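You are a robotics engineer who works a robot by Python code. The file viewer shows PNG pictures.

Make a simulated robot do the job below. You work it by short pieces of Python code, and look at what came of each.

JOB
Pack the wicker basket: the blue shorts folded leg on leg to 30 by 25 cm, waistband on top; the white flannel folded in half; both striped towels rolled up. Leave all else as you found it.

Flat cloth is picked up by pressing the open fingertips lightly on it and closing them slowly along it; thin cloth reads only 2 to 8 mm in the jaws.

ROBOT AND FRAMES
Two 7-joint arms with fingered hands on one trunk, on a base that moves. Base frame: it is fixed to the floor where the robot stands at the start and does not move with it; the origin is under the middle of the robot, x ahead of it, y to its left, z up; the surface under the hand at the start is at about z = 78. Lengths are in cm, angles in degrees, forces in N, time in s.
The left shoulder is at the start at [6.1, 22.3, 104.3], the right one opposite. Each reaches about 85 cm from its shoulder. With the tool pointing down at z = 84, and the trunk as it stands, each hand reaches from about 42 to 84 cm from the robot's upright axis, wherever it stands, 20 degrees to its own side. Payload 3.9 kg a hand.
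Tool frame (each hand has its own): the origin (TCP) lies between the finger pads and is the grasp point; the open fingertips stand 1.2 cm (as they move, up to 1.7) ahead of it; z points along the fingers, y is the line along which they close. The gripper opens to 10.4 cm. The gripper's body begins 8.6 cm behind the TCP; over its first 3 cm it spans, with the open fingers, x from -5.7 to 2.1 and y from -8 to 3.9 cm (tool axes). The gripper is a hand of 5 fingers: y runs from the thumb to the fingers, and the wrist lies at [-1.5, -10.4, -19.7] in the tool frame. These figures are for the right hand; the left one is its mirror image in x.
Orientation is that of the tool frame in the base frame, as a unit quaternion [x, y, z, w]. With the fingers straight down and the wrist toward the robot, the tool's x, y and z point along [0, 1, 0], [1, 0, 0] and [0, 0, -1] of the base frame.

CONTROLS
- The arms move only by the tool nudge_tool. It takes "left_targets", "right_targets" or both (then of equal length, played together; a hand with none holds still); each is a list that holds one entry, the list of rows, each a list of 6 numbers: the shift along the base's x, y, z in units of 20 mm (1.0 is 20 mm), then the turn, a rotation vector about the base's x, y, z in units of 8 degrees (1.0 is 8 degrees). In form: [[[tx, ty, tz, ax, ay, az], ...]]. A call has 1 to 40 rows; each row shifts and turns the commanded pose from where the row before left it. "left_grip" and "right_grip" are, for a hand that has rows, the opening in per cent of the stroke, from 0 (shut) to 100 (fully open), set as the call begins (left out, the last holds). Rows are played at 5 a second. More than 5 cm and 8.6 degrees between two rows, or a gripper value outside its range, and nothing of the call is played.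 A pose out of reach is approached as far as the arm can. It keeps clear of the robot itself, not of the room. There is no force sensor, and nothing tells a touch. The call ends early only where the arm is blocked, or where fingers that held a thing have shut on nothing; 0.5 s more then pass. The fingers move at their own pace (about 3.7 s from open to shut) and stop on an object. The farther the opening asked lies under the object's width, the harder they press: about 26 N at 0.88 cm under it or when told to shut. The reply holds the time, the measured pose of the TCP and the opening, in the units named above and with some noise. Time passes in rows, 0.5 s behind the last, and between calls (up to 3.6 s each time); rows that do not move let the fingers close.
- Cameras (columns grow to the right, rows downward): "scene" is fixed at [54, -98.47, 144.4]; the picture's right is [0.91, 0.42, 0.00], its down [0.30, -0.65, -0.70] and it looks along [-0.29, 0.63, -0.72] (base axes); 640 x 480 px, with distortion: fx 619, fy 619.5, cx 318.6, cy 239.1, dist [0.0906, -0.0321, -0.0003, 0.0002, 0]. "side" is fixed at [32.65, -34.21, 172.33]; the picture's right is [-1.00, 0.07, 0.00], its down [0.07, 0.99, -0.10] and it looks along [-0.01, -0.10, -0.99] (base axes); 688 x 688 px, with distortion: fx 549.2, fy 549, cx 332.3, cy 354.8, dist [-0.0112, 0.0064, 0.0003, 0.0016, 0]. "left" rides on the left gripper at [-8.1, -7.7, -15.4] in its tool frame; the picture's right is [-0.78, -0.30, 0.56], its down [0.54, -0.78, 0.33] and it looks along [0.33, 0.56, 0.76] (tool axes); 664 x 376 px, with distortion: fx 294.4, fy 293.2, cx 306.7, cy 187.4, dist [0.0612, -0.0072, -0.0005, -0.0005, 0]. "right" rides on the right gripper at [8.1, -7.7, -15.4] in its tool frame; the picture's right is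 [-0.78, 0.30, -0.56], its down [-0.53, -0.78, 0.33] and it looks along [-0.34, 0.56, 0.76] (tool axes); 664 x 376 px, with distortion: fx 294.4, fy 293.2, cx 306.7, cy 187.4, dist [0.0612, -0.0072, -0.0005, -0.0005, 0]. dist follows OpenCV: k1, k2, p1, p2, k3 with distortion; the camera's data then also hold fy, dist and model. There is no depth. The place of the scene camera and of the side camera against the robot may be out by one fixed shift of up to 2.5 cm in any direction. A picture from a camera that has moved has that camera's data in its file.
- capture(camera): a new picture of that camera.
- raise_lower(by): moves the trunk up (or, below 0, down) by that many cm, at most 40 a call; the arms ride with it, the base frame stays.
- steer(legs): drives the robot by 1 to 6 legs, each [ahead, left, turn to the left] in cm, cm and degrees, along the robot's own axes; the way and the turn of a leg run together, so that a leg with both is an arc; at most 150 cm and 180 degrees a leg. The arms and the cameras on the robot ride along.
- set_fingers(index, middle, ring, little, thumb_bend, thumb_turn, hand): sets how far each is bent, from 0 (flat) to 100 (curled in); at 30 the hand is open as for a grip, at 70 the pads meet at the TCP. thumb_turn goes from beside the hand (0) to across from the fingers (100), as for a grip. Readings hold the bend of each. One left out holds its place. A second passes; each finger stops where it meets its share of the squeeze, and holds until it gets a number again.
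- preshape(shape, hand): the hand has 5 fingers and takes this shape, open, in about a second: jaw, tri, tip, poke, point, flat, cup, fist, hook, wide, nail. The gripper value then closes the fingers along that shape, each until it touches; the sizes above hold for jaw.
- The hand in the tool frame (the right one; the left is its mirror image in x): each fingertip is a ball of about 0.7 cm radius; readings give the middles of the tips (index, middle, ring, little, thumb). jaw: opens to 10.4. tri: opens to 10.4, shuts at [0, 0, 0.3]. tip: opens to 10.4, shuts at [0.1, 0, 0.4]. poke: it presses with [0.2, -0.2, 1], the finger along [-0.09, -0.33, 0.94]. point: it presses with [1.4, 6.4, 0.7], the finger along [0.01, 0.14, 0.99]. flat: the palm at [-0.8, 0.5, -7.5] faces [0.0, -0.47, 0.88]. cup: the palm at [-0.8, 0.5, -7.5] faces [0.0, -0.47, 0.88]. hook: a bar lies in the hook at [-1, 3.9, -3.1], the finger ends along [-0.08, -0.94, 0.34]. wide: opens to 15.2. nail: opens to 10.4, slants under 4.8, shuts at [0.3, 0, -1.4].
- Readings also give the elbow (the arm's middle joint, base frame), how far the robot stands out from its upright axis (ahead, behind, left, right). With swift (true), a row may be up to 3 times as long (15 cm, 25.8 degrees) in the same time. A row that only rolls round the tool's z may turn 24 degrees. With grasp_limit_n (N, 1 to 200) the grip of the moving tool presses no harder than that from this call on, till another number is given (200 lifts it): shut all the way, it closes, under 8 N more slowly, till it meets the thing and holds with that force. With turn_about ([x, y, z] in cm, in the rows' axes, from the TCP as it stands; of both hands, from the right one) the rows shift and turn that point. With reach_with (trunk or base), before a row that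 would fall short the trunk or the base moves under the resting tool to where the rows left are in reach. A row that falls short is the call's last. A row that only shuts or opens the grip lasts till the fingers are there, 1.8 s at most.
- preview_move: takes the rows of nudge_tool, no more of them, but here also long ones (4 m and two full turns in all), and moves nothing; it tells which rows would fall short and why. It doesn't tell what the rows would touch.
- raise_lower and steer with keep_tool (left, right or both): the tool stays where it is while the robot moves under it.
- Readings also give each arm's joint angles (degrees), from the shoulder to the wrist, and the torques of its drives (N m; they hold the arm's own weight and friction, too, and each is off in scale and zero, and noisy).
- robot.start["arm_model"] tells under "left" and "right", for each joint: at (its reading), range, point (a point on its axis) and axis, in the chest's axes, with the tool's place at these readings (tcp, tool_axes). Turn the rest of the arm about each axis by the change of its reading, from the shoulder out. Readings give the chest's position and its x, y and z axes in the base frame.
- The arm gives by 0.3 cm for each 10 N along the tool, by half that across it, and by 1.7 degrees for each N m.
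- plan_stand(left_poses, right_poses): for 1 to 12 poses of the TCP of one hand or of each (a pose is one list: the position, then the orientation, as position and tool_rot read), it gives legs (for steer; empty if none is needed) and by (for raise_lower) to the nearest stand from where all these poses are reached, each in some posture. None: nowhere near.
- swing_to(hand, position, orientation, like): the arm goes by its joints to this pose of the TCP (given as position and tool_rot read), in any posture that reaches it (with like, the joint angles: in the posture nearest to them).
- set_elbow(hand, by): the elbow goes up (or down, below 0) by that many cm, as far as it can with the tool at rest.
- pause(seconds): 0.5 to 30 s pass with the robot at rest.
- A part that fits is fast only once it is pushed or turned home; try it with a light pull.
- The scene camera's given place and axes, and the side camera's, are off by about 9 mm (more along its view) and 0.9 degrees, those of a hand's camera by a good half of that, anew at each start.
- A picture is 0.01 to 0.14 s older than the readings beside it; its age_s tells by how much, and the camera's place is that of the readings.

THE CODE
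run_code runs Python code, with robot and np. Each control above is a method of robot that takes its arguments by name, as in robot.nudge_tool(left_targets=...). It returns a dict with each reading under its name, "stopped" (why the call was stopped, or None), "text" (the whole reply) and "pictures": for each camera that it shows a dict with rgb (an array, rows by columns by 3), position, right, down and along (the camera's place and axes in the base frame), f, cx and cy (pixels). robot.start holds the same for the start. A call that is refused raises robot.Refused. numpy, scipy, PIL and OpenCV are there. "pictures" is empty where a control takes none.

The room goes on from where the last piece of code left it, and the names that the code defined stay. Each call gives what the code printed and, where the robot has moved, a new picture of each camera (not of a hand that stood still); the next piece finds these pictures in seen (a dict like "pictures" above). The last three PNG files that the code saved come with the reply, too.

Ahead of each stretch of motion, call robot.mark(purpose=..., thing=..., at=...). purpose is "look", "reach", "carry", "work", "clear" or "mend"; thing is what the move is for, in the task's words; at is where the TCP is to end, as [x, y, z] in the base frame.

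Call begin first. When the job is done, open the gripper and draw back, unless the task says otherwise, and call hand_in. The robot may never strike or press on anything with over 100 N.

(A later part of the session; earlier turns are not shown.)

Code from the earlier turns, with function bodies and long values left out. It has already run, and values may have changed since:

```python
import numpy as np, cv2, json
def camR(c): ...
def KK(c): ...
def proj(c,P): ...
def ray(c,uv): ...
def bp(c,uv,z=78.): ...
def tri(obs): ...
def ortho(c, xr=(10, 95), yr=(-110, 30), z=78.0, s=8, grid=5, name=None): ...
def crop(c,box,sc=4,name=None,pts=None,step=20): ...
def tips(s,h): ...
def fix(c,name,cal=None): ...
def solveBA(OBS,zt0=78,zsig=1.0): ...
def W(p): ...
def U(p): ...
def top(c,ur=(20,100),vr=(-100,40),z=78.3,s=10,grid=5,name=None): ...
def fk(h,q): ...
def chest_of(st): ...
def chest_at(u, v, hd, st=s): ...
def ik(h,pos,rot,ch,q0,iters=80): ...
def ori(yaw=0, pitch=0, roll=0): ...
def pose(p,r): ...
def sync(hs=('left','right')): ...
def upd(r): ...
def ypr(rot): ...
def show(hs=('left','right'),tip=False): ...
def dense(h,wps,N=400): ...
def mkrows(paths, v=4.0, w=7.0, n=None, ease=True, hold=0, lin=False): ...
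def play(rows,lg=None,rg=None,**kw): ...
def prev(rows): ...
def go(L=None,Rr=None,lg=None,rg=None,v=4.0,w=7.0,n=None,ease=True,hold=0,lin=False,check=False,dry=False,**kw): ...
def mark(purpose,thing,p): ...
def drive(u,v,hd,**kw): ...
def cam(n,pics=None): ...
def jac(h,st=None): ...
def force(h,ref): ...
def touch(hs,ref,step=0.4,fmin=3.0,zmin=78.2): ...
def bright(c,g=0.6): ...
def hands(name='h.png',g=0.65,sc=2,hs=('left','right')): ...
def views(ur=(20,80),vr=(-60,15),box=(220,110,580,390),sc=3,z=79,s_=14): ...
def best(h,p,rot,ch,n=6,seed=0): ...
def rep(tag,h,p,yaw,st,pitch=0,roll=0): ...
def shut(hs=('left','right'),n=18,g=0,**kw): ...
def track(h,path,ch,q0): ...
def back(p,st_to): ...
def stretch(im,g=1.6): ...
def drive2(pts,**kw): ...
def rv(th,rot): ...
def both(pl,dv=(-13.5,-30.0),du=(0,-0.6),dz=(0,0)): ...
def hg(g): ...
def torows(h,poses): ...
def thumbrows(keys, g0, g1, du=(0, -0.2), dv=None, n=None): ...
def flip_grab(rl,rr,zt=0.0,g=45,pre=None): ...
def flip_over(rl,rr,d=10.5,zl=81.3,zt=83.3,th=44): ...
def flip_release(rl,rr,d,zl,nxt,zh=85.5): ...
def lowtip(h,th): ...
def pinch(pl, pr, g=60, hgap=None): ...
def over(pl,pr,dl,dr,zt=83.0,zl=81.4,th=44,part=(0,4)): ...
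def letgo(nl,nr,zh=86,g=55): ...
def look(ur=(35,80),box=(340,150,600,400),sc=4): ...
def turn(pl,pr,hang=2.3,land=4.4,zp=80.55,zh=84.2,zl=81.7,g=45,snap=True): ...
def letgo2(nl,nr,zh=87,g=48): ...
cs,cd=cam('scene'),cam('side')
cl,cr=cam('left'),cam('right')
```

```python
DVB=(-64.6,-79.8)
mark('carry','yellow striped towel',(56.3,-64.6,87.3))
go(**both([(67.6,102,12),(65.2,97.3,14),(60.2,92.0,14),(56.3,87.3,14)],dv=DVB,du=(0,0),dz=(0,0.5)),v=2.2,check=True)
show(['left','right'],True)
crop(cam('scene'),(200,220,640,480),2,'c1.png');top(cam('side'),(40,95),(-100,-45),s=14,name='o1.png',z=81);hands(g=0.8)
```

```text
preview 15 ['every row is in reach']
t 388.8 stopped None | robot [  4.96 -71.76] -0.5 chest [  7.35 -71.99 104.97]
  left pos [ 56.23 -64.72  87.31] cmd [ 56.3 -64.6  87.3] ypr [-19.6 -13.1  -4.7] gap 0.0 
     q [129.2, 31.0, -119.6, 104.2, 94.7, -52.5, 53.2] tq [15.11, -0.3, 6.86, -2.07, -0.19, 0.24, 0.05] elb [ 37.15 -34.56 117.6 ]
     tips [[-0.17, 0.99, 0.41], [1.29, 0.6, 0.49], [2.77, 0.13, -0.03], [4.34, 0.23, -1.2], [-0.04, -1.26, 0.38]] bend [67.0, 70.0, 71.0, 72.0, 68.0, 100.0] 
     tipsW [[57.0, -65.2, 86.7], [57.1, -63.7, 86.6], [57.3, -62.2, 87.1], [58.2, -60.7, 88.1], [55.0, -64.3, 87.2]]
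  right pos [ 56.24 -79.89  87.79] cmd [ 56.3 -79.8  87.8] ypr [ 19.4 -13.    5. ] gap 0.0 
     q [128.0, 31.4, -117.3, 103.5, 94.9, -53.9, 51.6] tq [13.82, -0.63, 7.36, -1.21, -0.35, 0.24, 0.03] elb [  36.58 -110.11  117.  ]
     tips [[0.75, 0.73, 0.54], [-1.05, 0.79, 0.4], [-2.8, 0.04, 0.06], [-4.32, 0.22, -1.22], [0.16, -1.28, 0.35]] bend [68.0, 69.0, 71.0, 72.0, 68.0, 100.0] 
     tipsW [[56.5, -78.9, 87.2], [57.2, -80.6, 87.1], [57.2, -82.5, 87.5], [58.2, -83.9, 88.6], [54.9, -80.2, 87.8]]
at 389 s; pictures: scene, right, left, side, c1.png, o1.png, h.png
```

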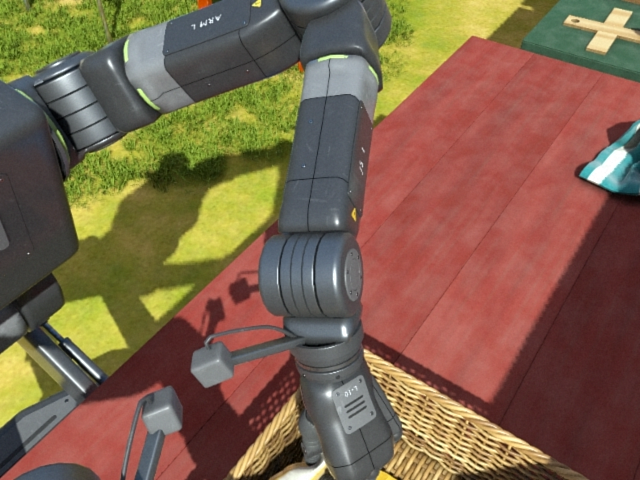

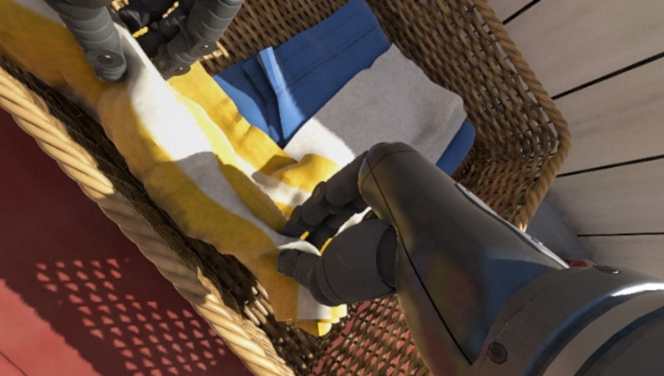

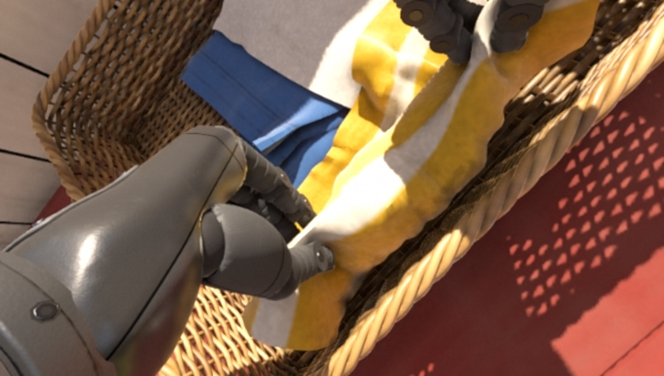

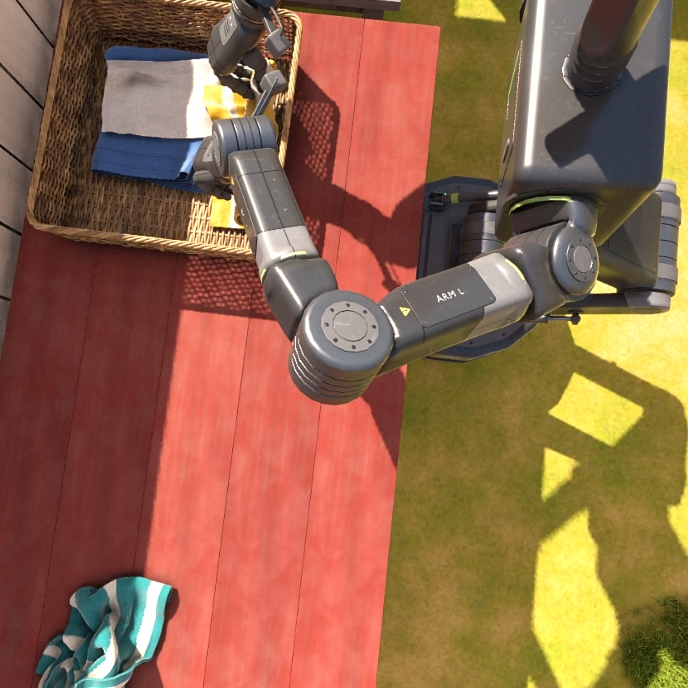

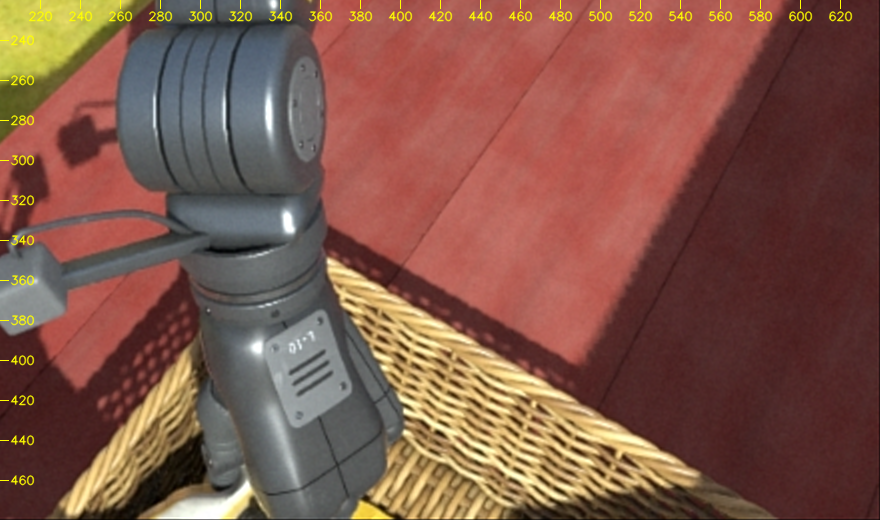

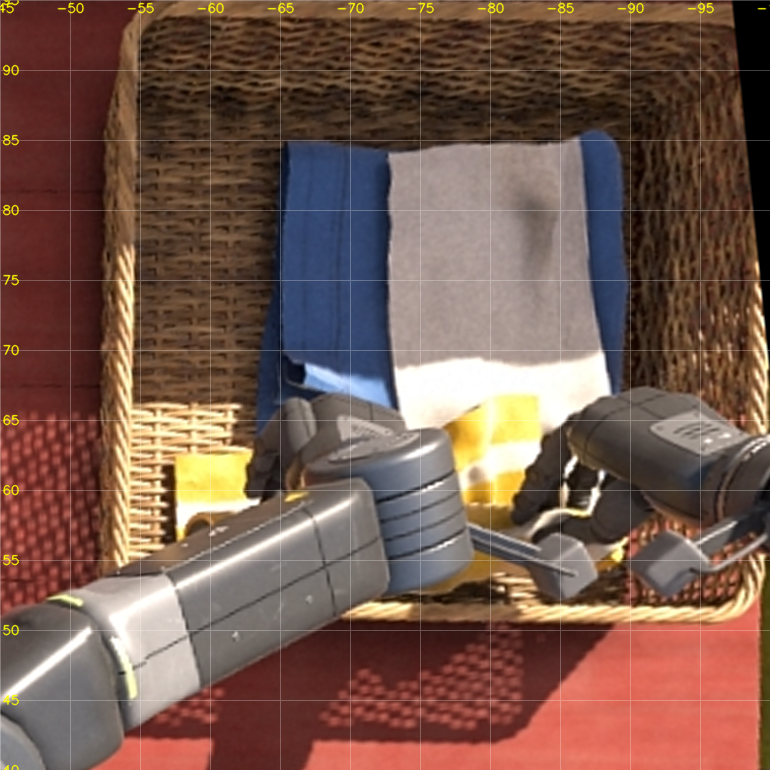

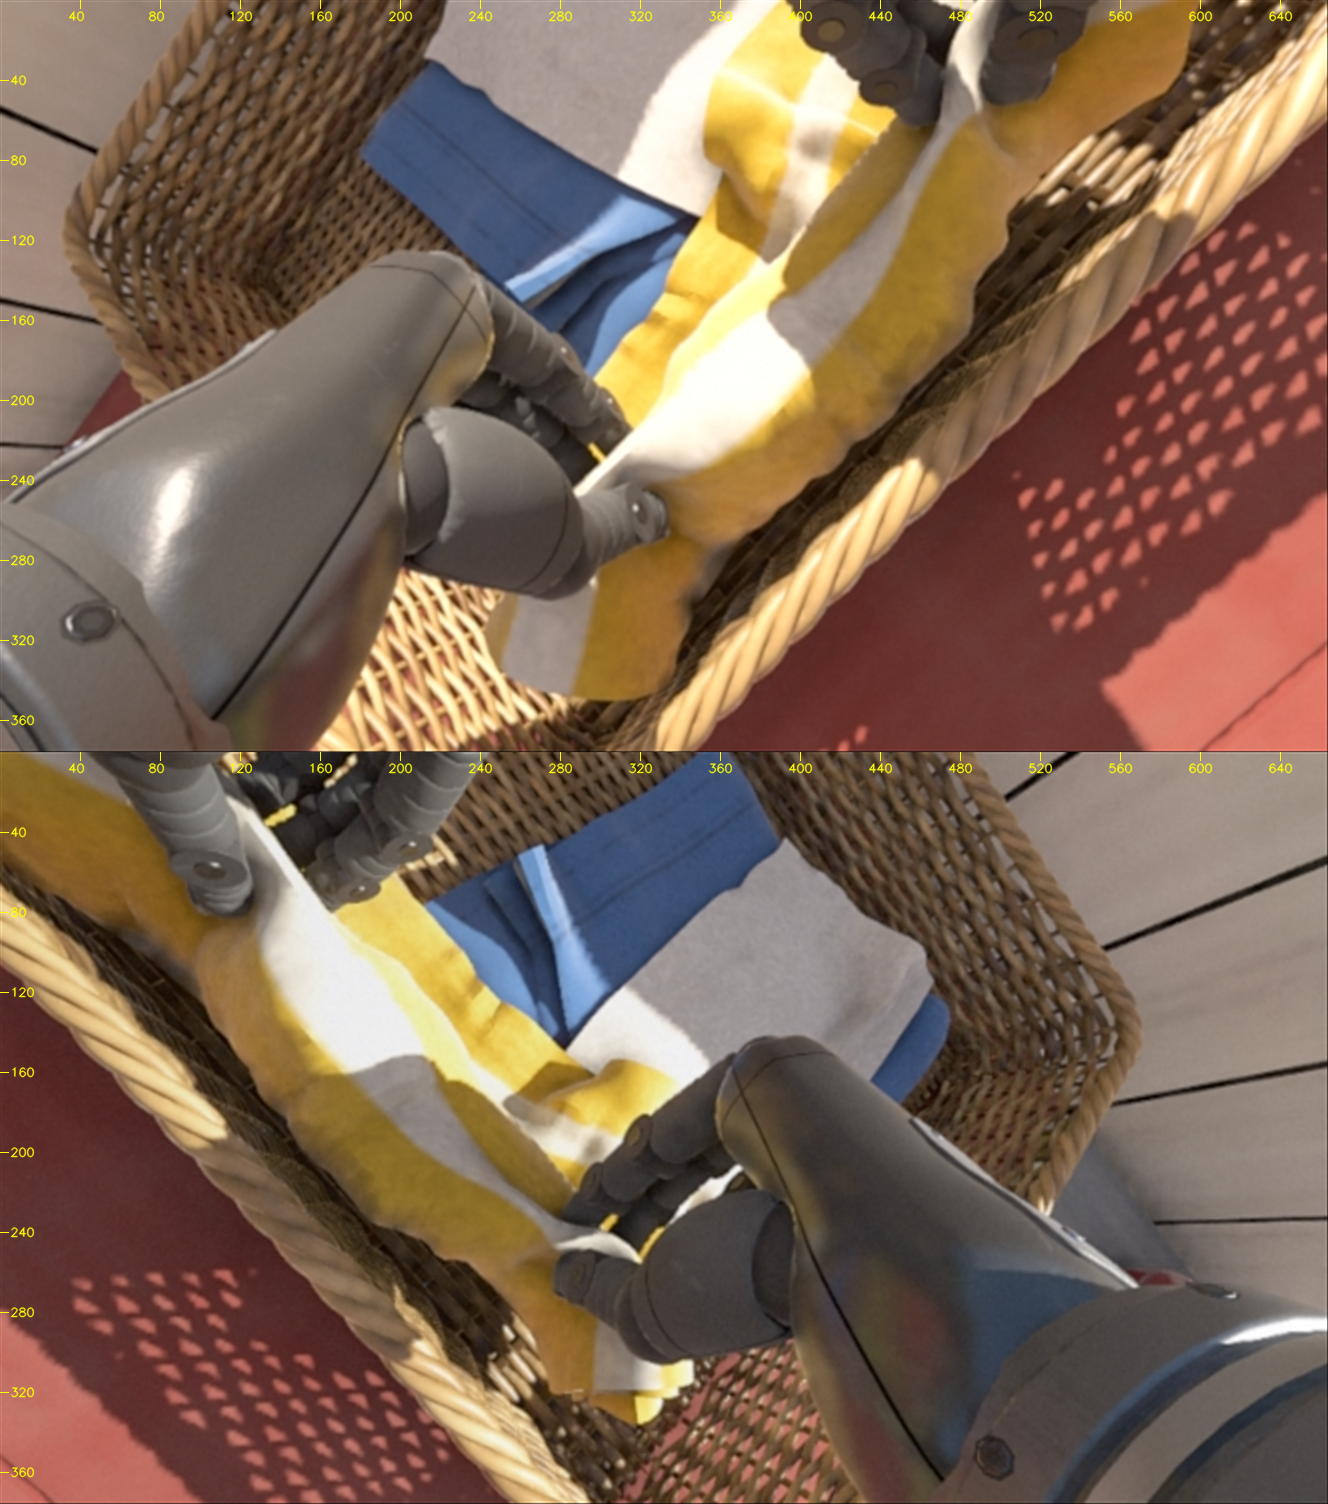

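```python
go(**both([(57.0,86.2,22),(59.8,85.4,35),(62.0,83.7,44)],dv=DVB,du=(0,0.4),dz=(0,1.2)),v=2,w=6,check=True)
hands(g=0.8,name='h0.png',sc=1)
mark('clear','yellow striped towel',(62,-64.6,97))
go(**both([(62.6,84.6,42),(63.4,86.3,32),(63.3,91,14),(62,98,0)],dv=DVB,du=(0,0.4),dz=(0,1.2)),lg=50,rg=50,v=1.7,w=6,check=True)
show(['left','right'],True)
top(cam('side'),(40,95),(-100,-45),s=14,name='o1.png',z=81);hands(g=0.8)
```

```text
preview 6 ['every row is in reach']
preview 11 ['every row is in reach']
t 393.6 stopped None | robot [  4.96 -71.76] -0.5 chest [  7.35 -71.99 104.95]
  left pos [ 62.01 -64.72  98.08] cmd [ 62.  -64.6  98. ] ypr [-19.9  -0.1   0.3] gap 5.24 
     q [138.6, 29.4, -117.5, 97.5, 94.4, -53.5, 49.1] tq [14.69, -0.47, 6.86, -3.08, -0.4, 0.42, -0.02] elb [ 34.96 -35.37 121.9 ]
     tips [[-0.58, 3.3, 0.47], [1.08, 3.29, 0.36], [2.76, 3.43, -0.03], [4.33, 3.5, -1.26], [0.0, -3.44, 0.26]] bend [50.0, 50.0, 50.0, 50.0, 50.0, 100.0] 
     tipsW [[64.9, -66.4, 97.6], [65.5, -64.8, 97.7], [66.2, -63.3, 98.1], [66.8, -61.8, 99.4], [58.8, -63.5, 97.8]]
  right pos [ 62.39 -79.93  99.22] cmd [ 62.4 -79.8  99.2] ypr [19.9  0.2 -0. ] gap 5.18 
     q [137.9, 29.3, -115.5, 95.4, 95.7, -54.5, 46.1] tq [14.29, -0.74, 7.01, -1.82, -0.54, 0.39, 0.04] elb [  34.54 -108.96  121.7 ]
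     tips [[0.58, 3.25, 0.4], [-1.08, 3.24, 0.33], [-2.77, 3.27, 0.01], [-4.21, 3.64, -1.1], [-0.06, -3.4, 0.27]] bend [50.0, 50.0, 50.0, 50.0, 51.0, 100.0] 
     tipsW [[65.3, -78.3, 98.8], [65.8, -79.8, 98.9], [66.4, -81.4, 99.2], [67.2, -82.7, 100.3], [59.2, -81.1, 98.9]]
at 394 s; pictures: scene, right, left, side, h0.png, o1.png, h.png
```

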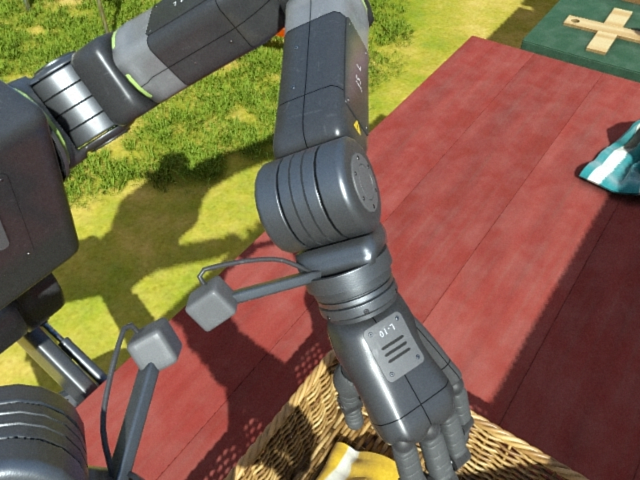

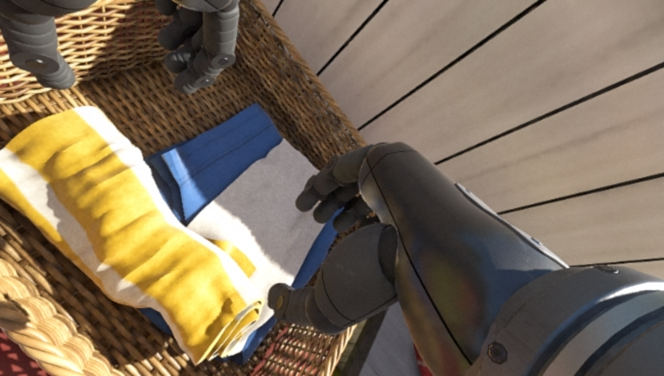

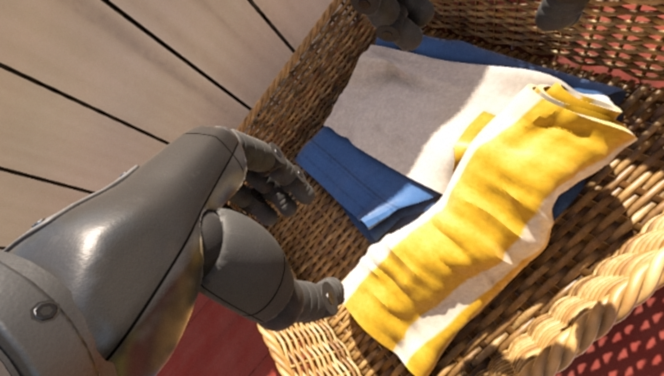

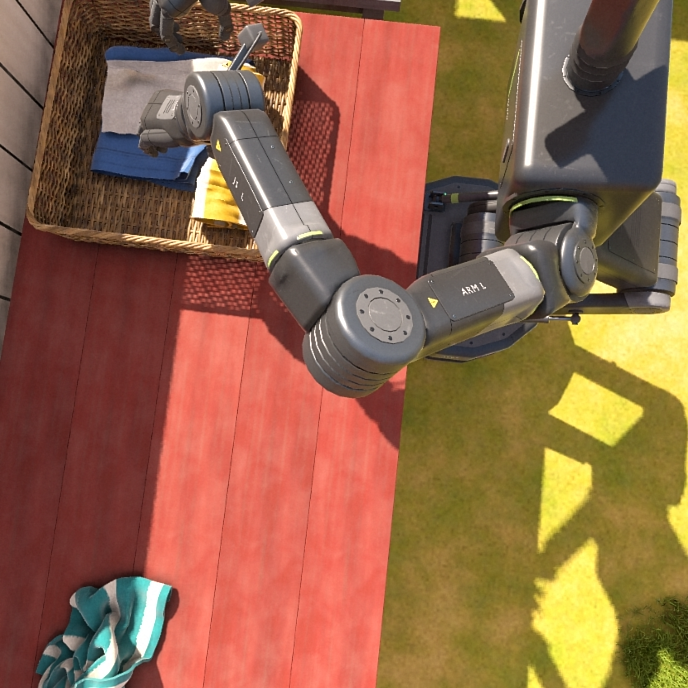

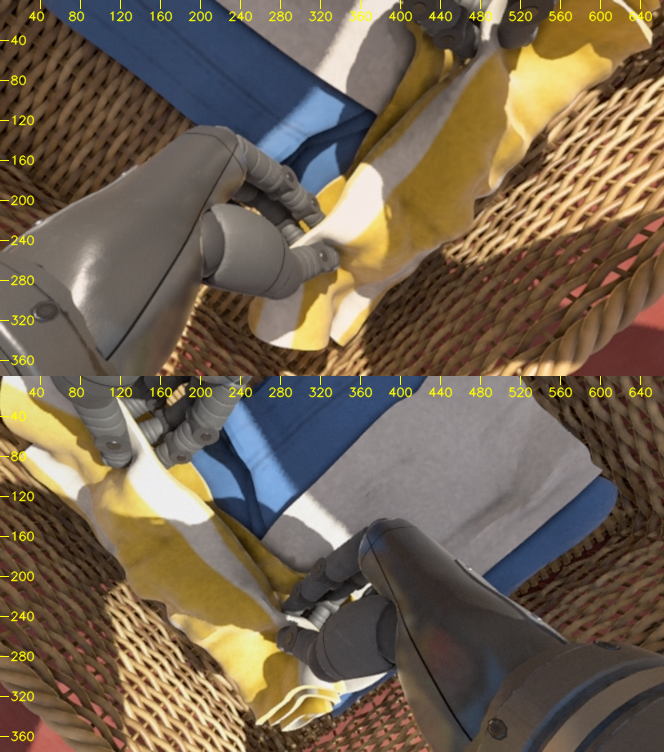

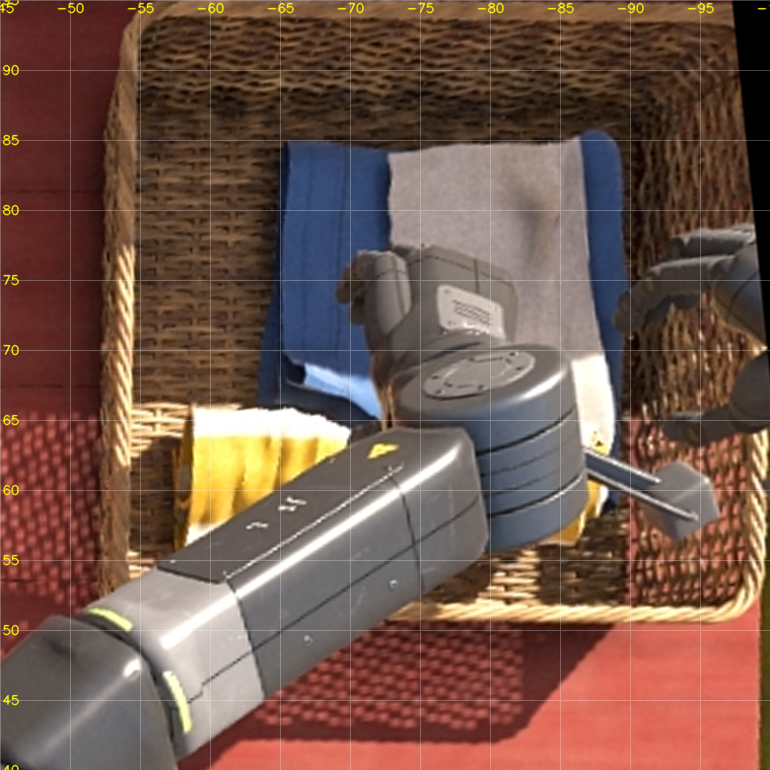

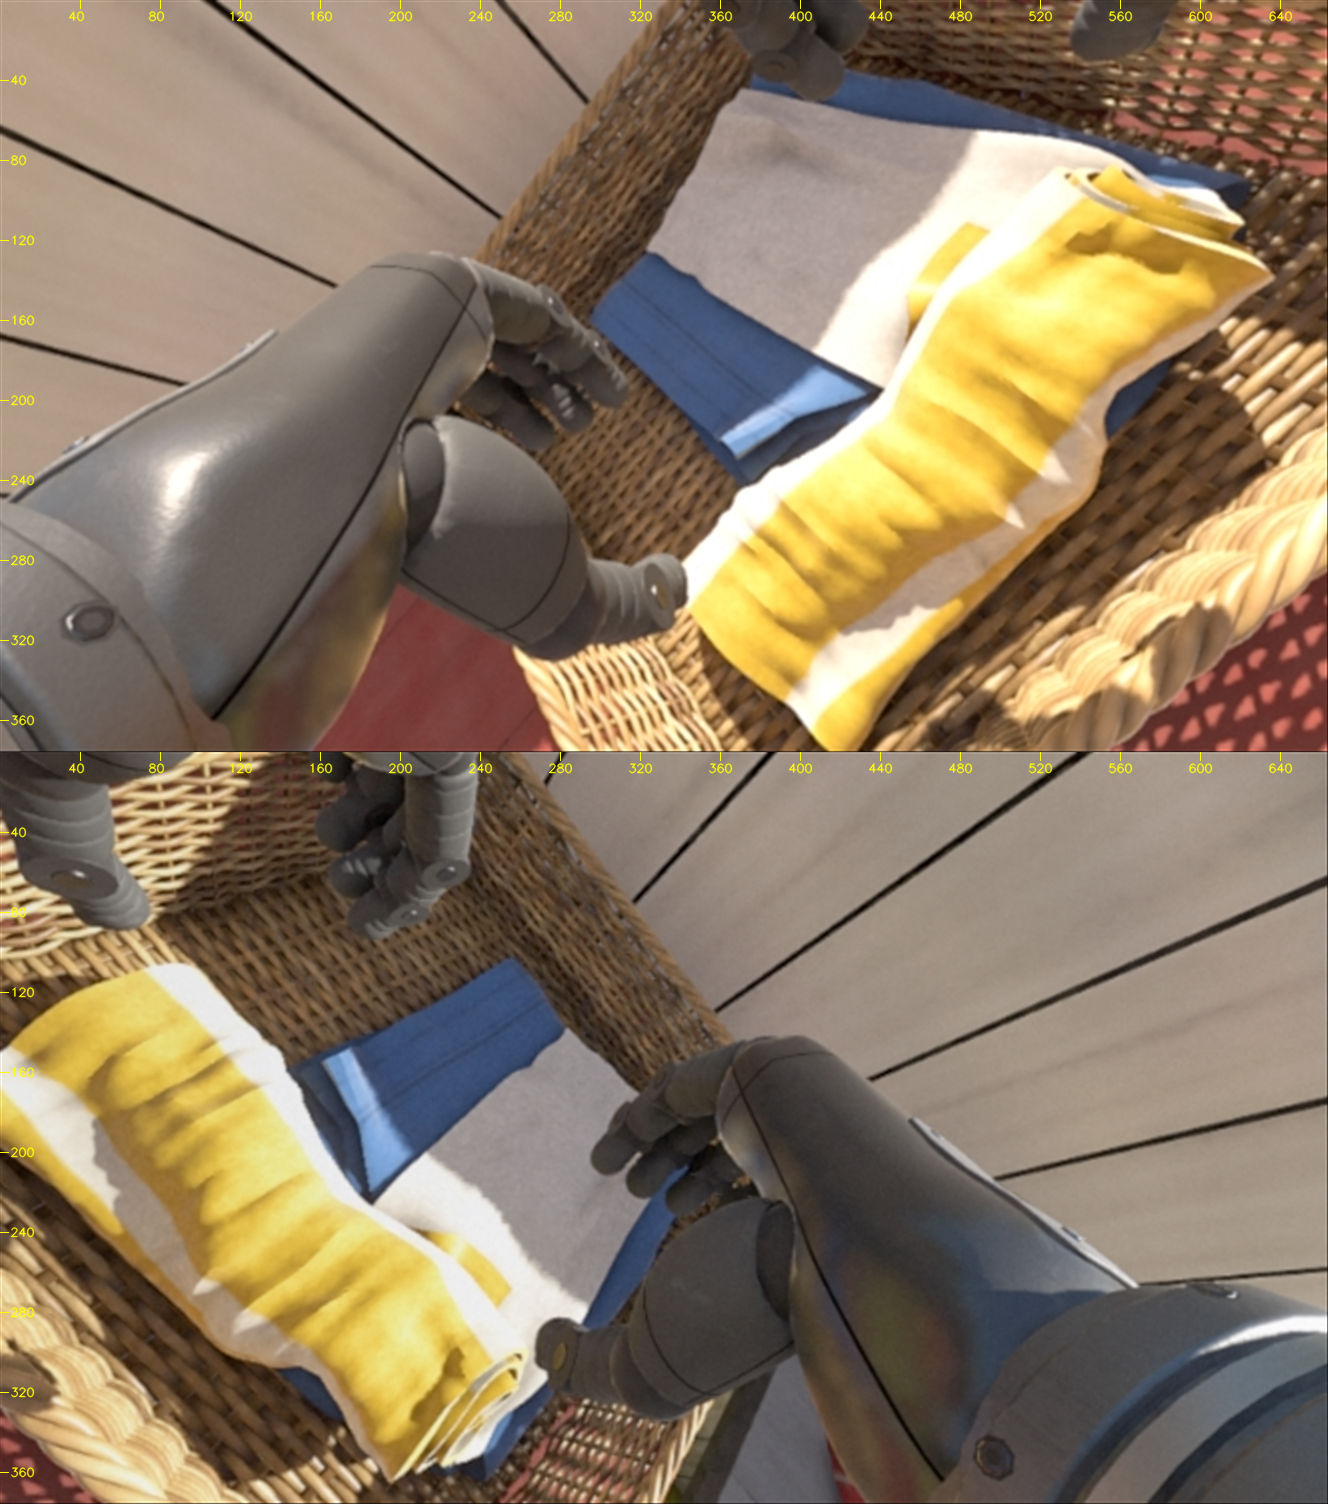

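```python
cl,cr,cd,cs=cam('left'),cam('right'),cam('side'),cam('scene')
top(cl,(48,75),(-95,-52),s=20,name='a.png',z=83.5);top(cr,(48,75),(-95,-52),s=20,name='b.png',z=83.5)
for a,b in [((505,248),(106,265)),((527,228),(125,284)),((540,85),(258,300)),((635,138),(196,364)),((345,303),(80,107)),((405,352),(8,151))]:
    P,e=tri([(cl,a),(cr,b)]);print(U(P).round(1),np.round(e,2))
crop(cs,(280,400,460,480),6,'c.png')
```

```text
[ 55.9 -72.5  86.1] [0.03 0.03]
[ 55.8 -74.6  86.1] [0.07 0.07]
[ 61.2 -82.8  89.9] [0.29 0.29]
[ 55.4 -83.5  85.7] [0.22 0.22]
[ 63.6 -58.3  82.7] [0.35 0.35]
[ 56.6 -60.5  84.1] [0.45 0.45]
at 394 s; pictures: a.png, b.png, c.png
```

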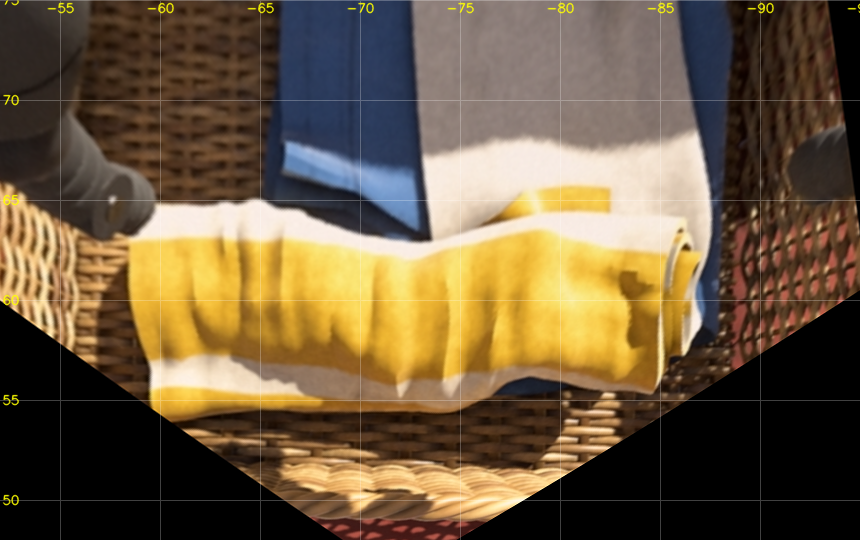

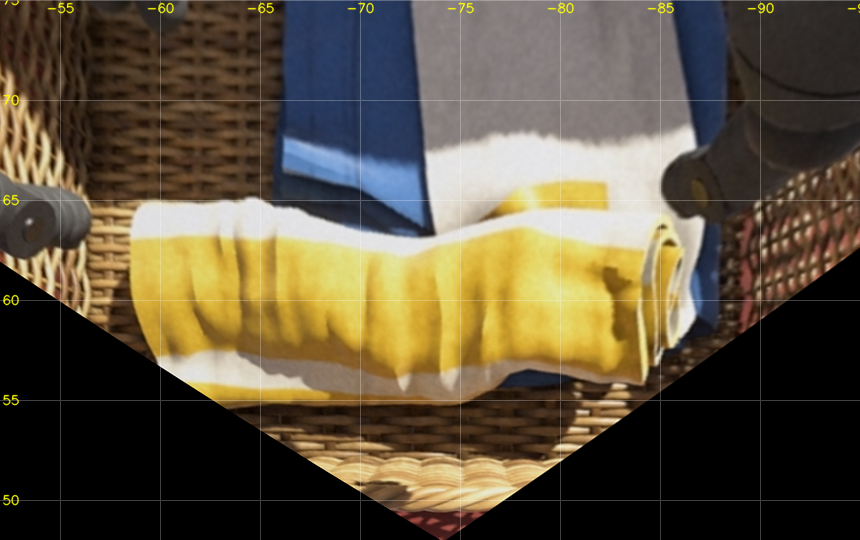

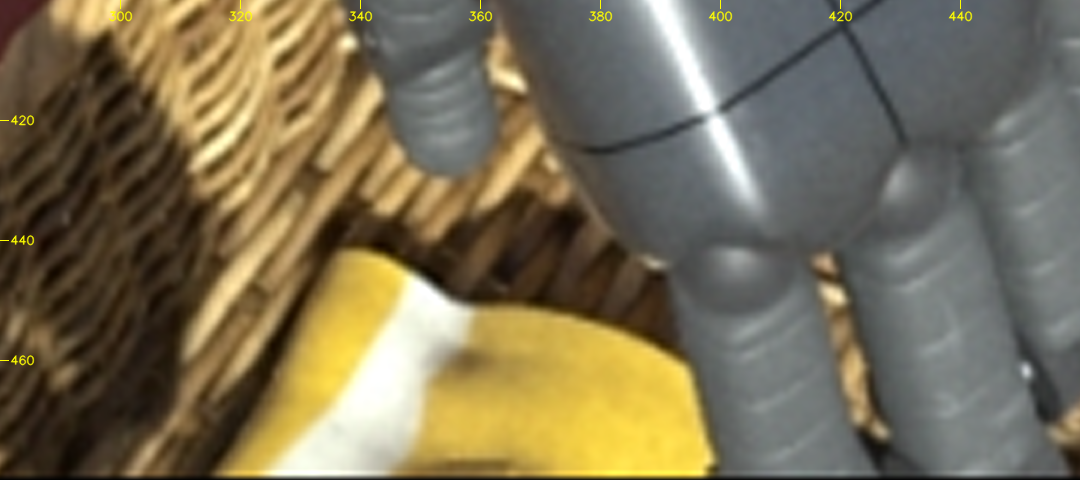

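```python
crop(cd,(20,560,200,688),6,'a.png');crop(cs,(560,100,640,210),8,'b.png')
```

```text
at 394 s; pictures: a.png, b.png
```

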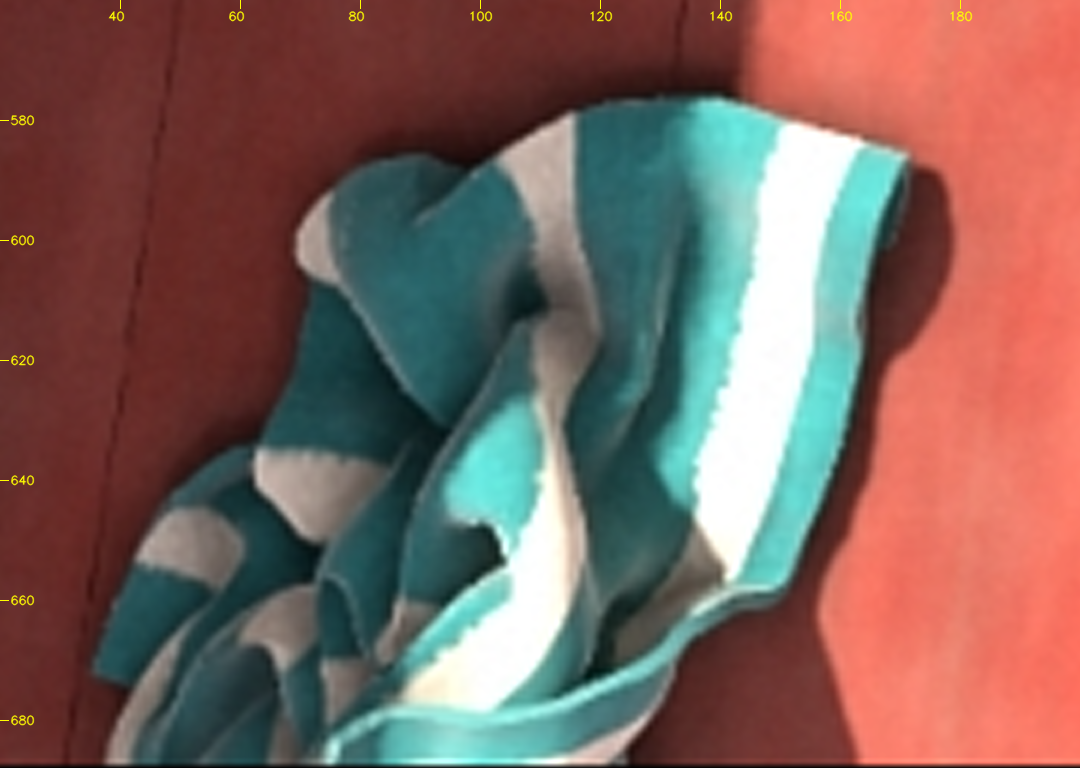

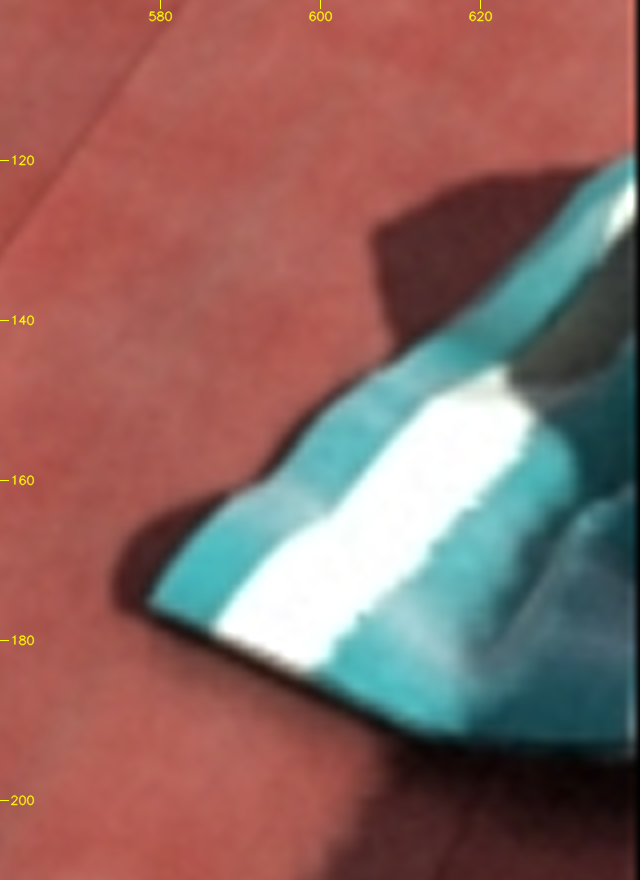

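```python
mark('reach','teal striped towel',(58,18,98))
drive(1.0,11.0,0)
show(['left','right'])
hands(g=0.6);top(cam('side'),(45,95),(-100,-45),s=14,name='o1.png',z=82)
```

```text
t 398.3 stopped None | robot [ 0.95 11.57] -0.2 chest [  3.3   11.49 104.96]
  left pos [57.85 19.2  98.06] cmd [57.85 19.2  98.06] ypr [-19.3   0.1   0.2] gap 5.24 
     q [138.6, 29.5, -117.5, 97.8, 94.1, -53.3, 49.5] tq [14.08, -0.37, 6.6, -3.05, -0.49, 0.5, -0.01] elb [ 30.54  48.51 121.8 ]
  right pos [58.41  4.02 99.21] cmd [58.41  4.02 99.21] ypr [20.4  0.2  0.1] gap 5.18 
     q [137.9, 29.4, -115.5, 95.4, 95.8, -54.5, 46.0] tq [13.71, -1.51, 7.31, -1.84, -0.58, 0.39, 0.05] elb [ 30.77 -25.26 121.7 ]
at 398 s; pictures: scene, right, left, side, h.png, o1.png
```

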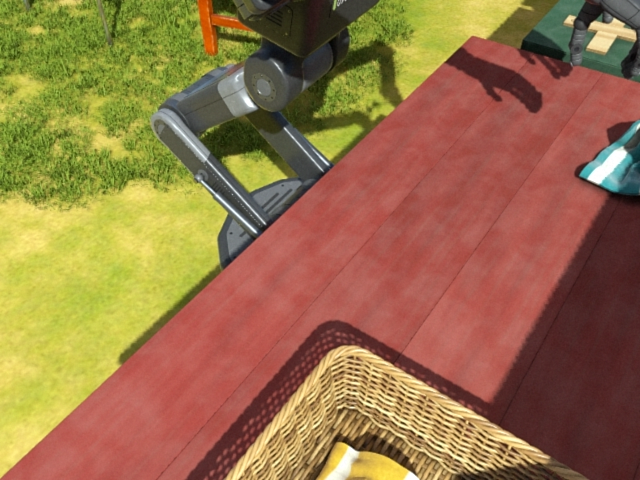

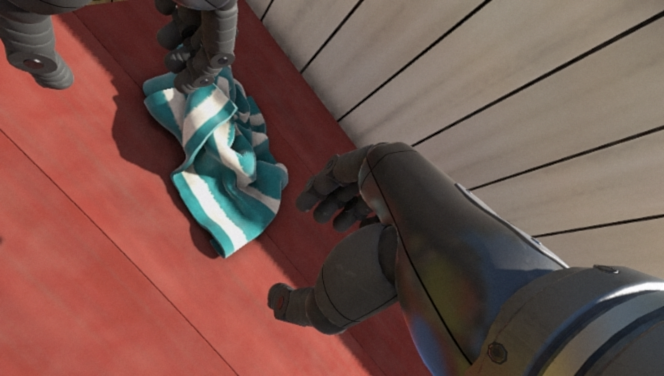

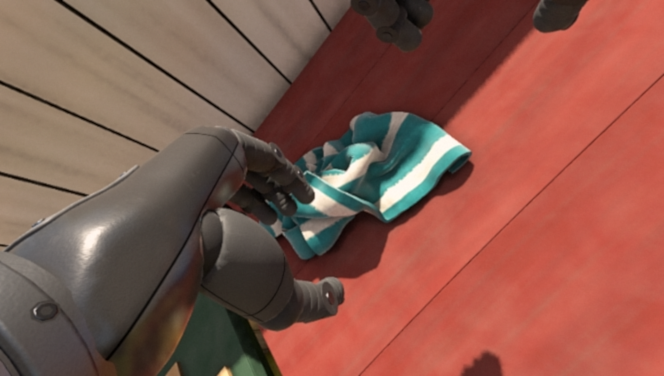

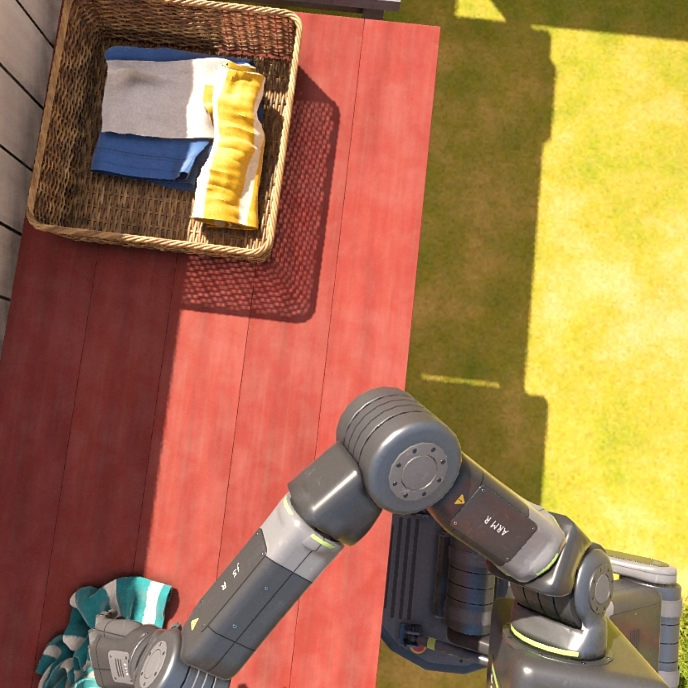

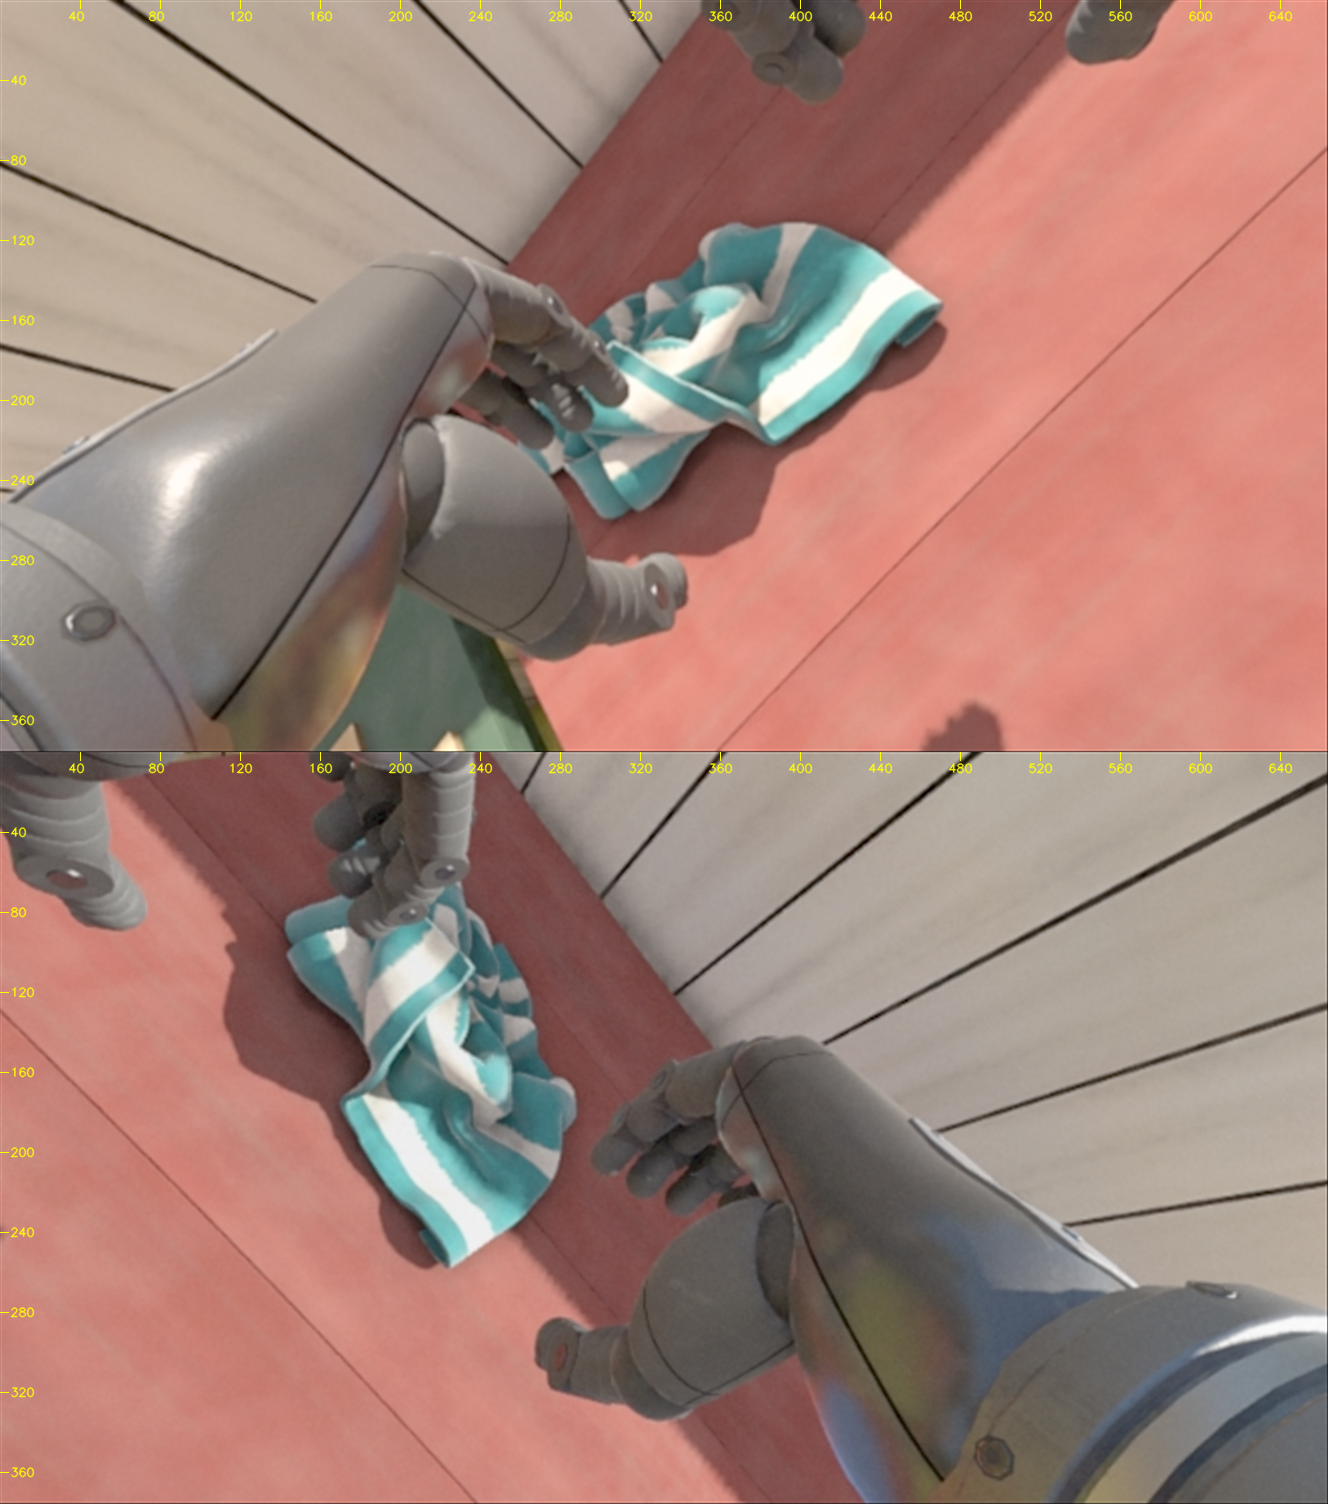

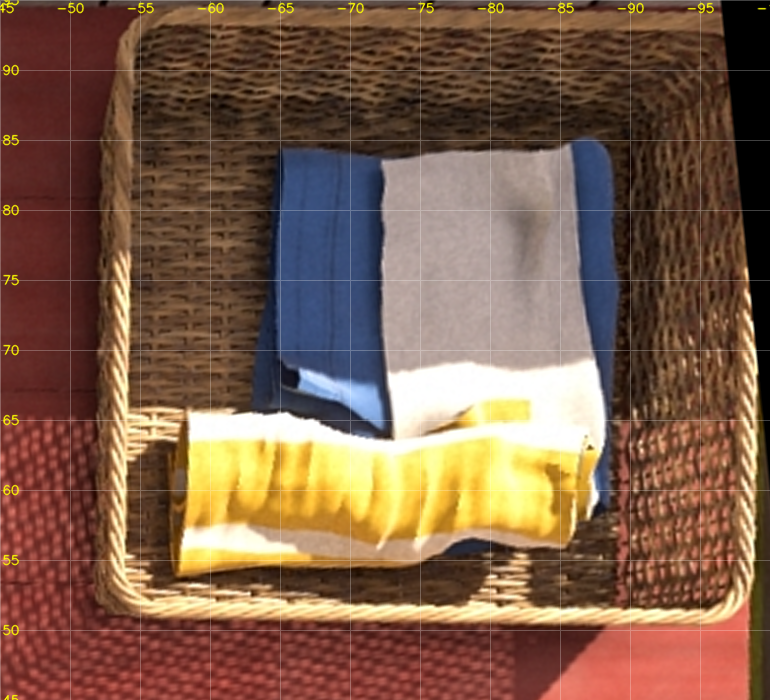

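```python
cl,cr=cam('left'),cam('right');cd2=cam('side')
crop(bright(cl,0.7),(260,95,490,275),5,'a.png');crop(bright(cr,0.7),(125,50,305,270),5,'b.png')
for nm,obs in dict(foldR=[(cl,(471,153)),(cr,(226,257)),(cd,(171,586)),(cs,(578.5,176))],under=[(cl,(451,173)),(cr,(211,240))],bend=[(cl,(388,221)),(cr,(171,175)),(cd,(150,659))],topc=[(cl,(305,171)),(cr,(236,108)),(cd,(76,682))]).items():
    P,e=tri(obs);print(nm,U(P).round(1),np.round(e,2))
```

```text
foldR [61.5  4.3 78.9] [0.11 0.38 0.1  0.19]
under [61.7  7.2 79.1] [0.17 0.17]
bend [63.4 16.2 79.1] [0.21 0.29 0.09]
topc [72.4 17.7 86. ] [0.2  0.2  0.29]
at 398 s; pictures: a.png, b.png
```

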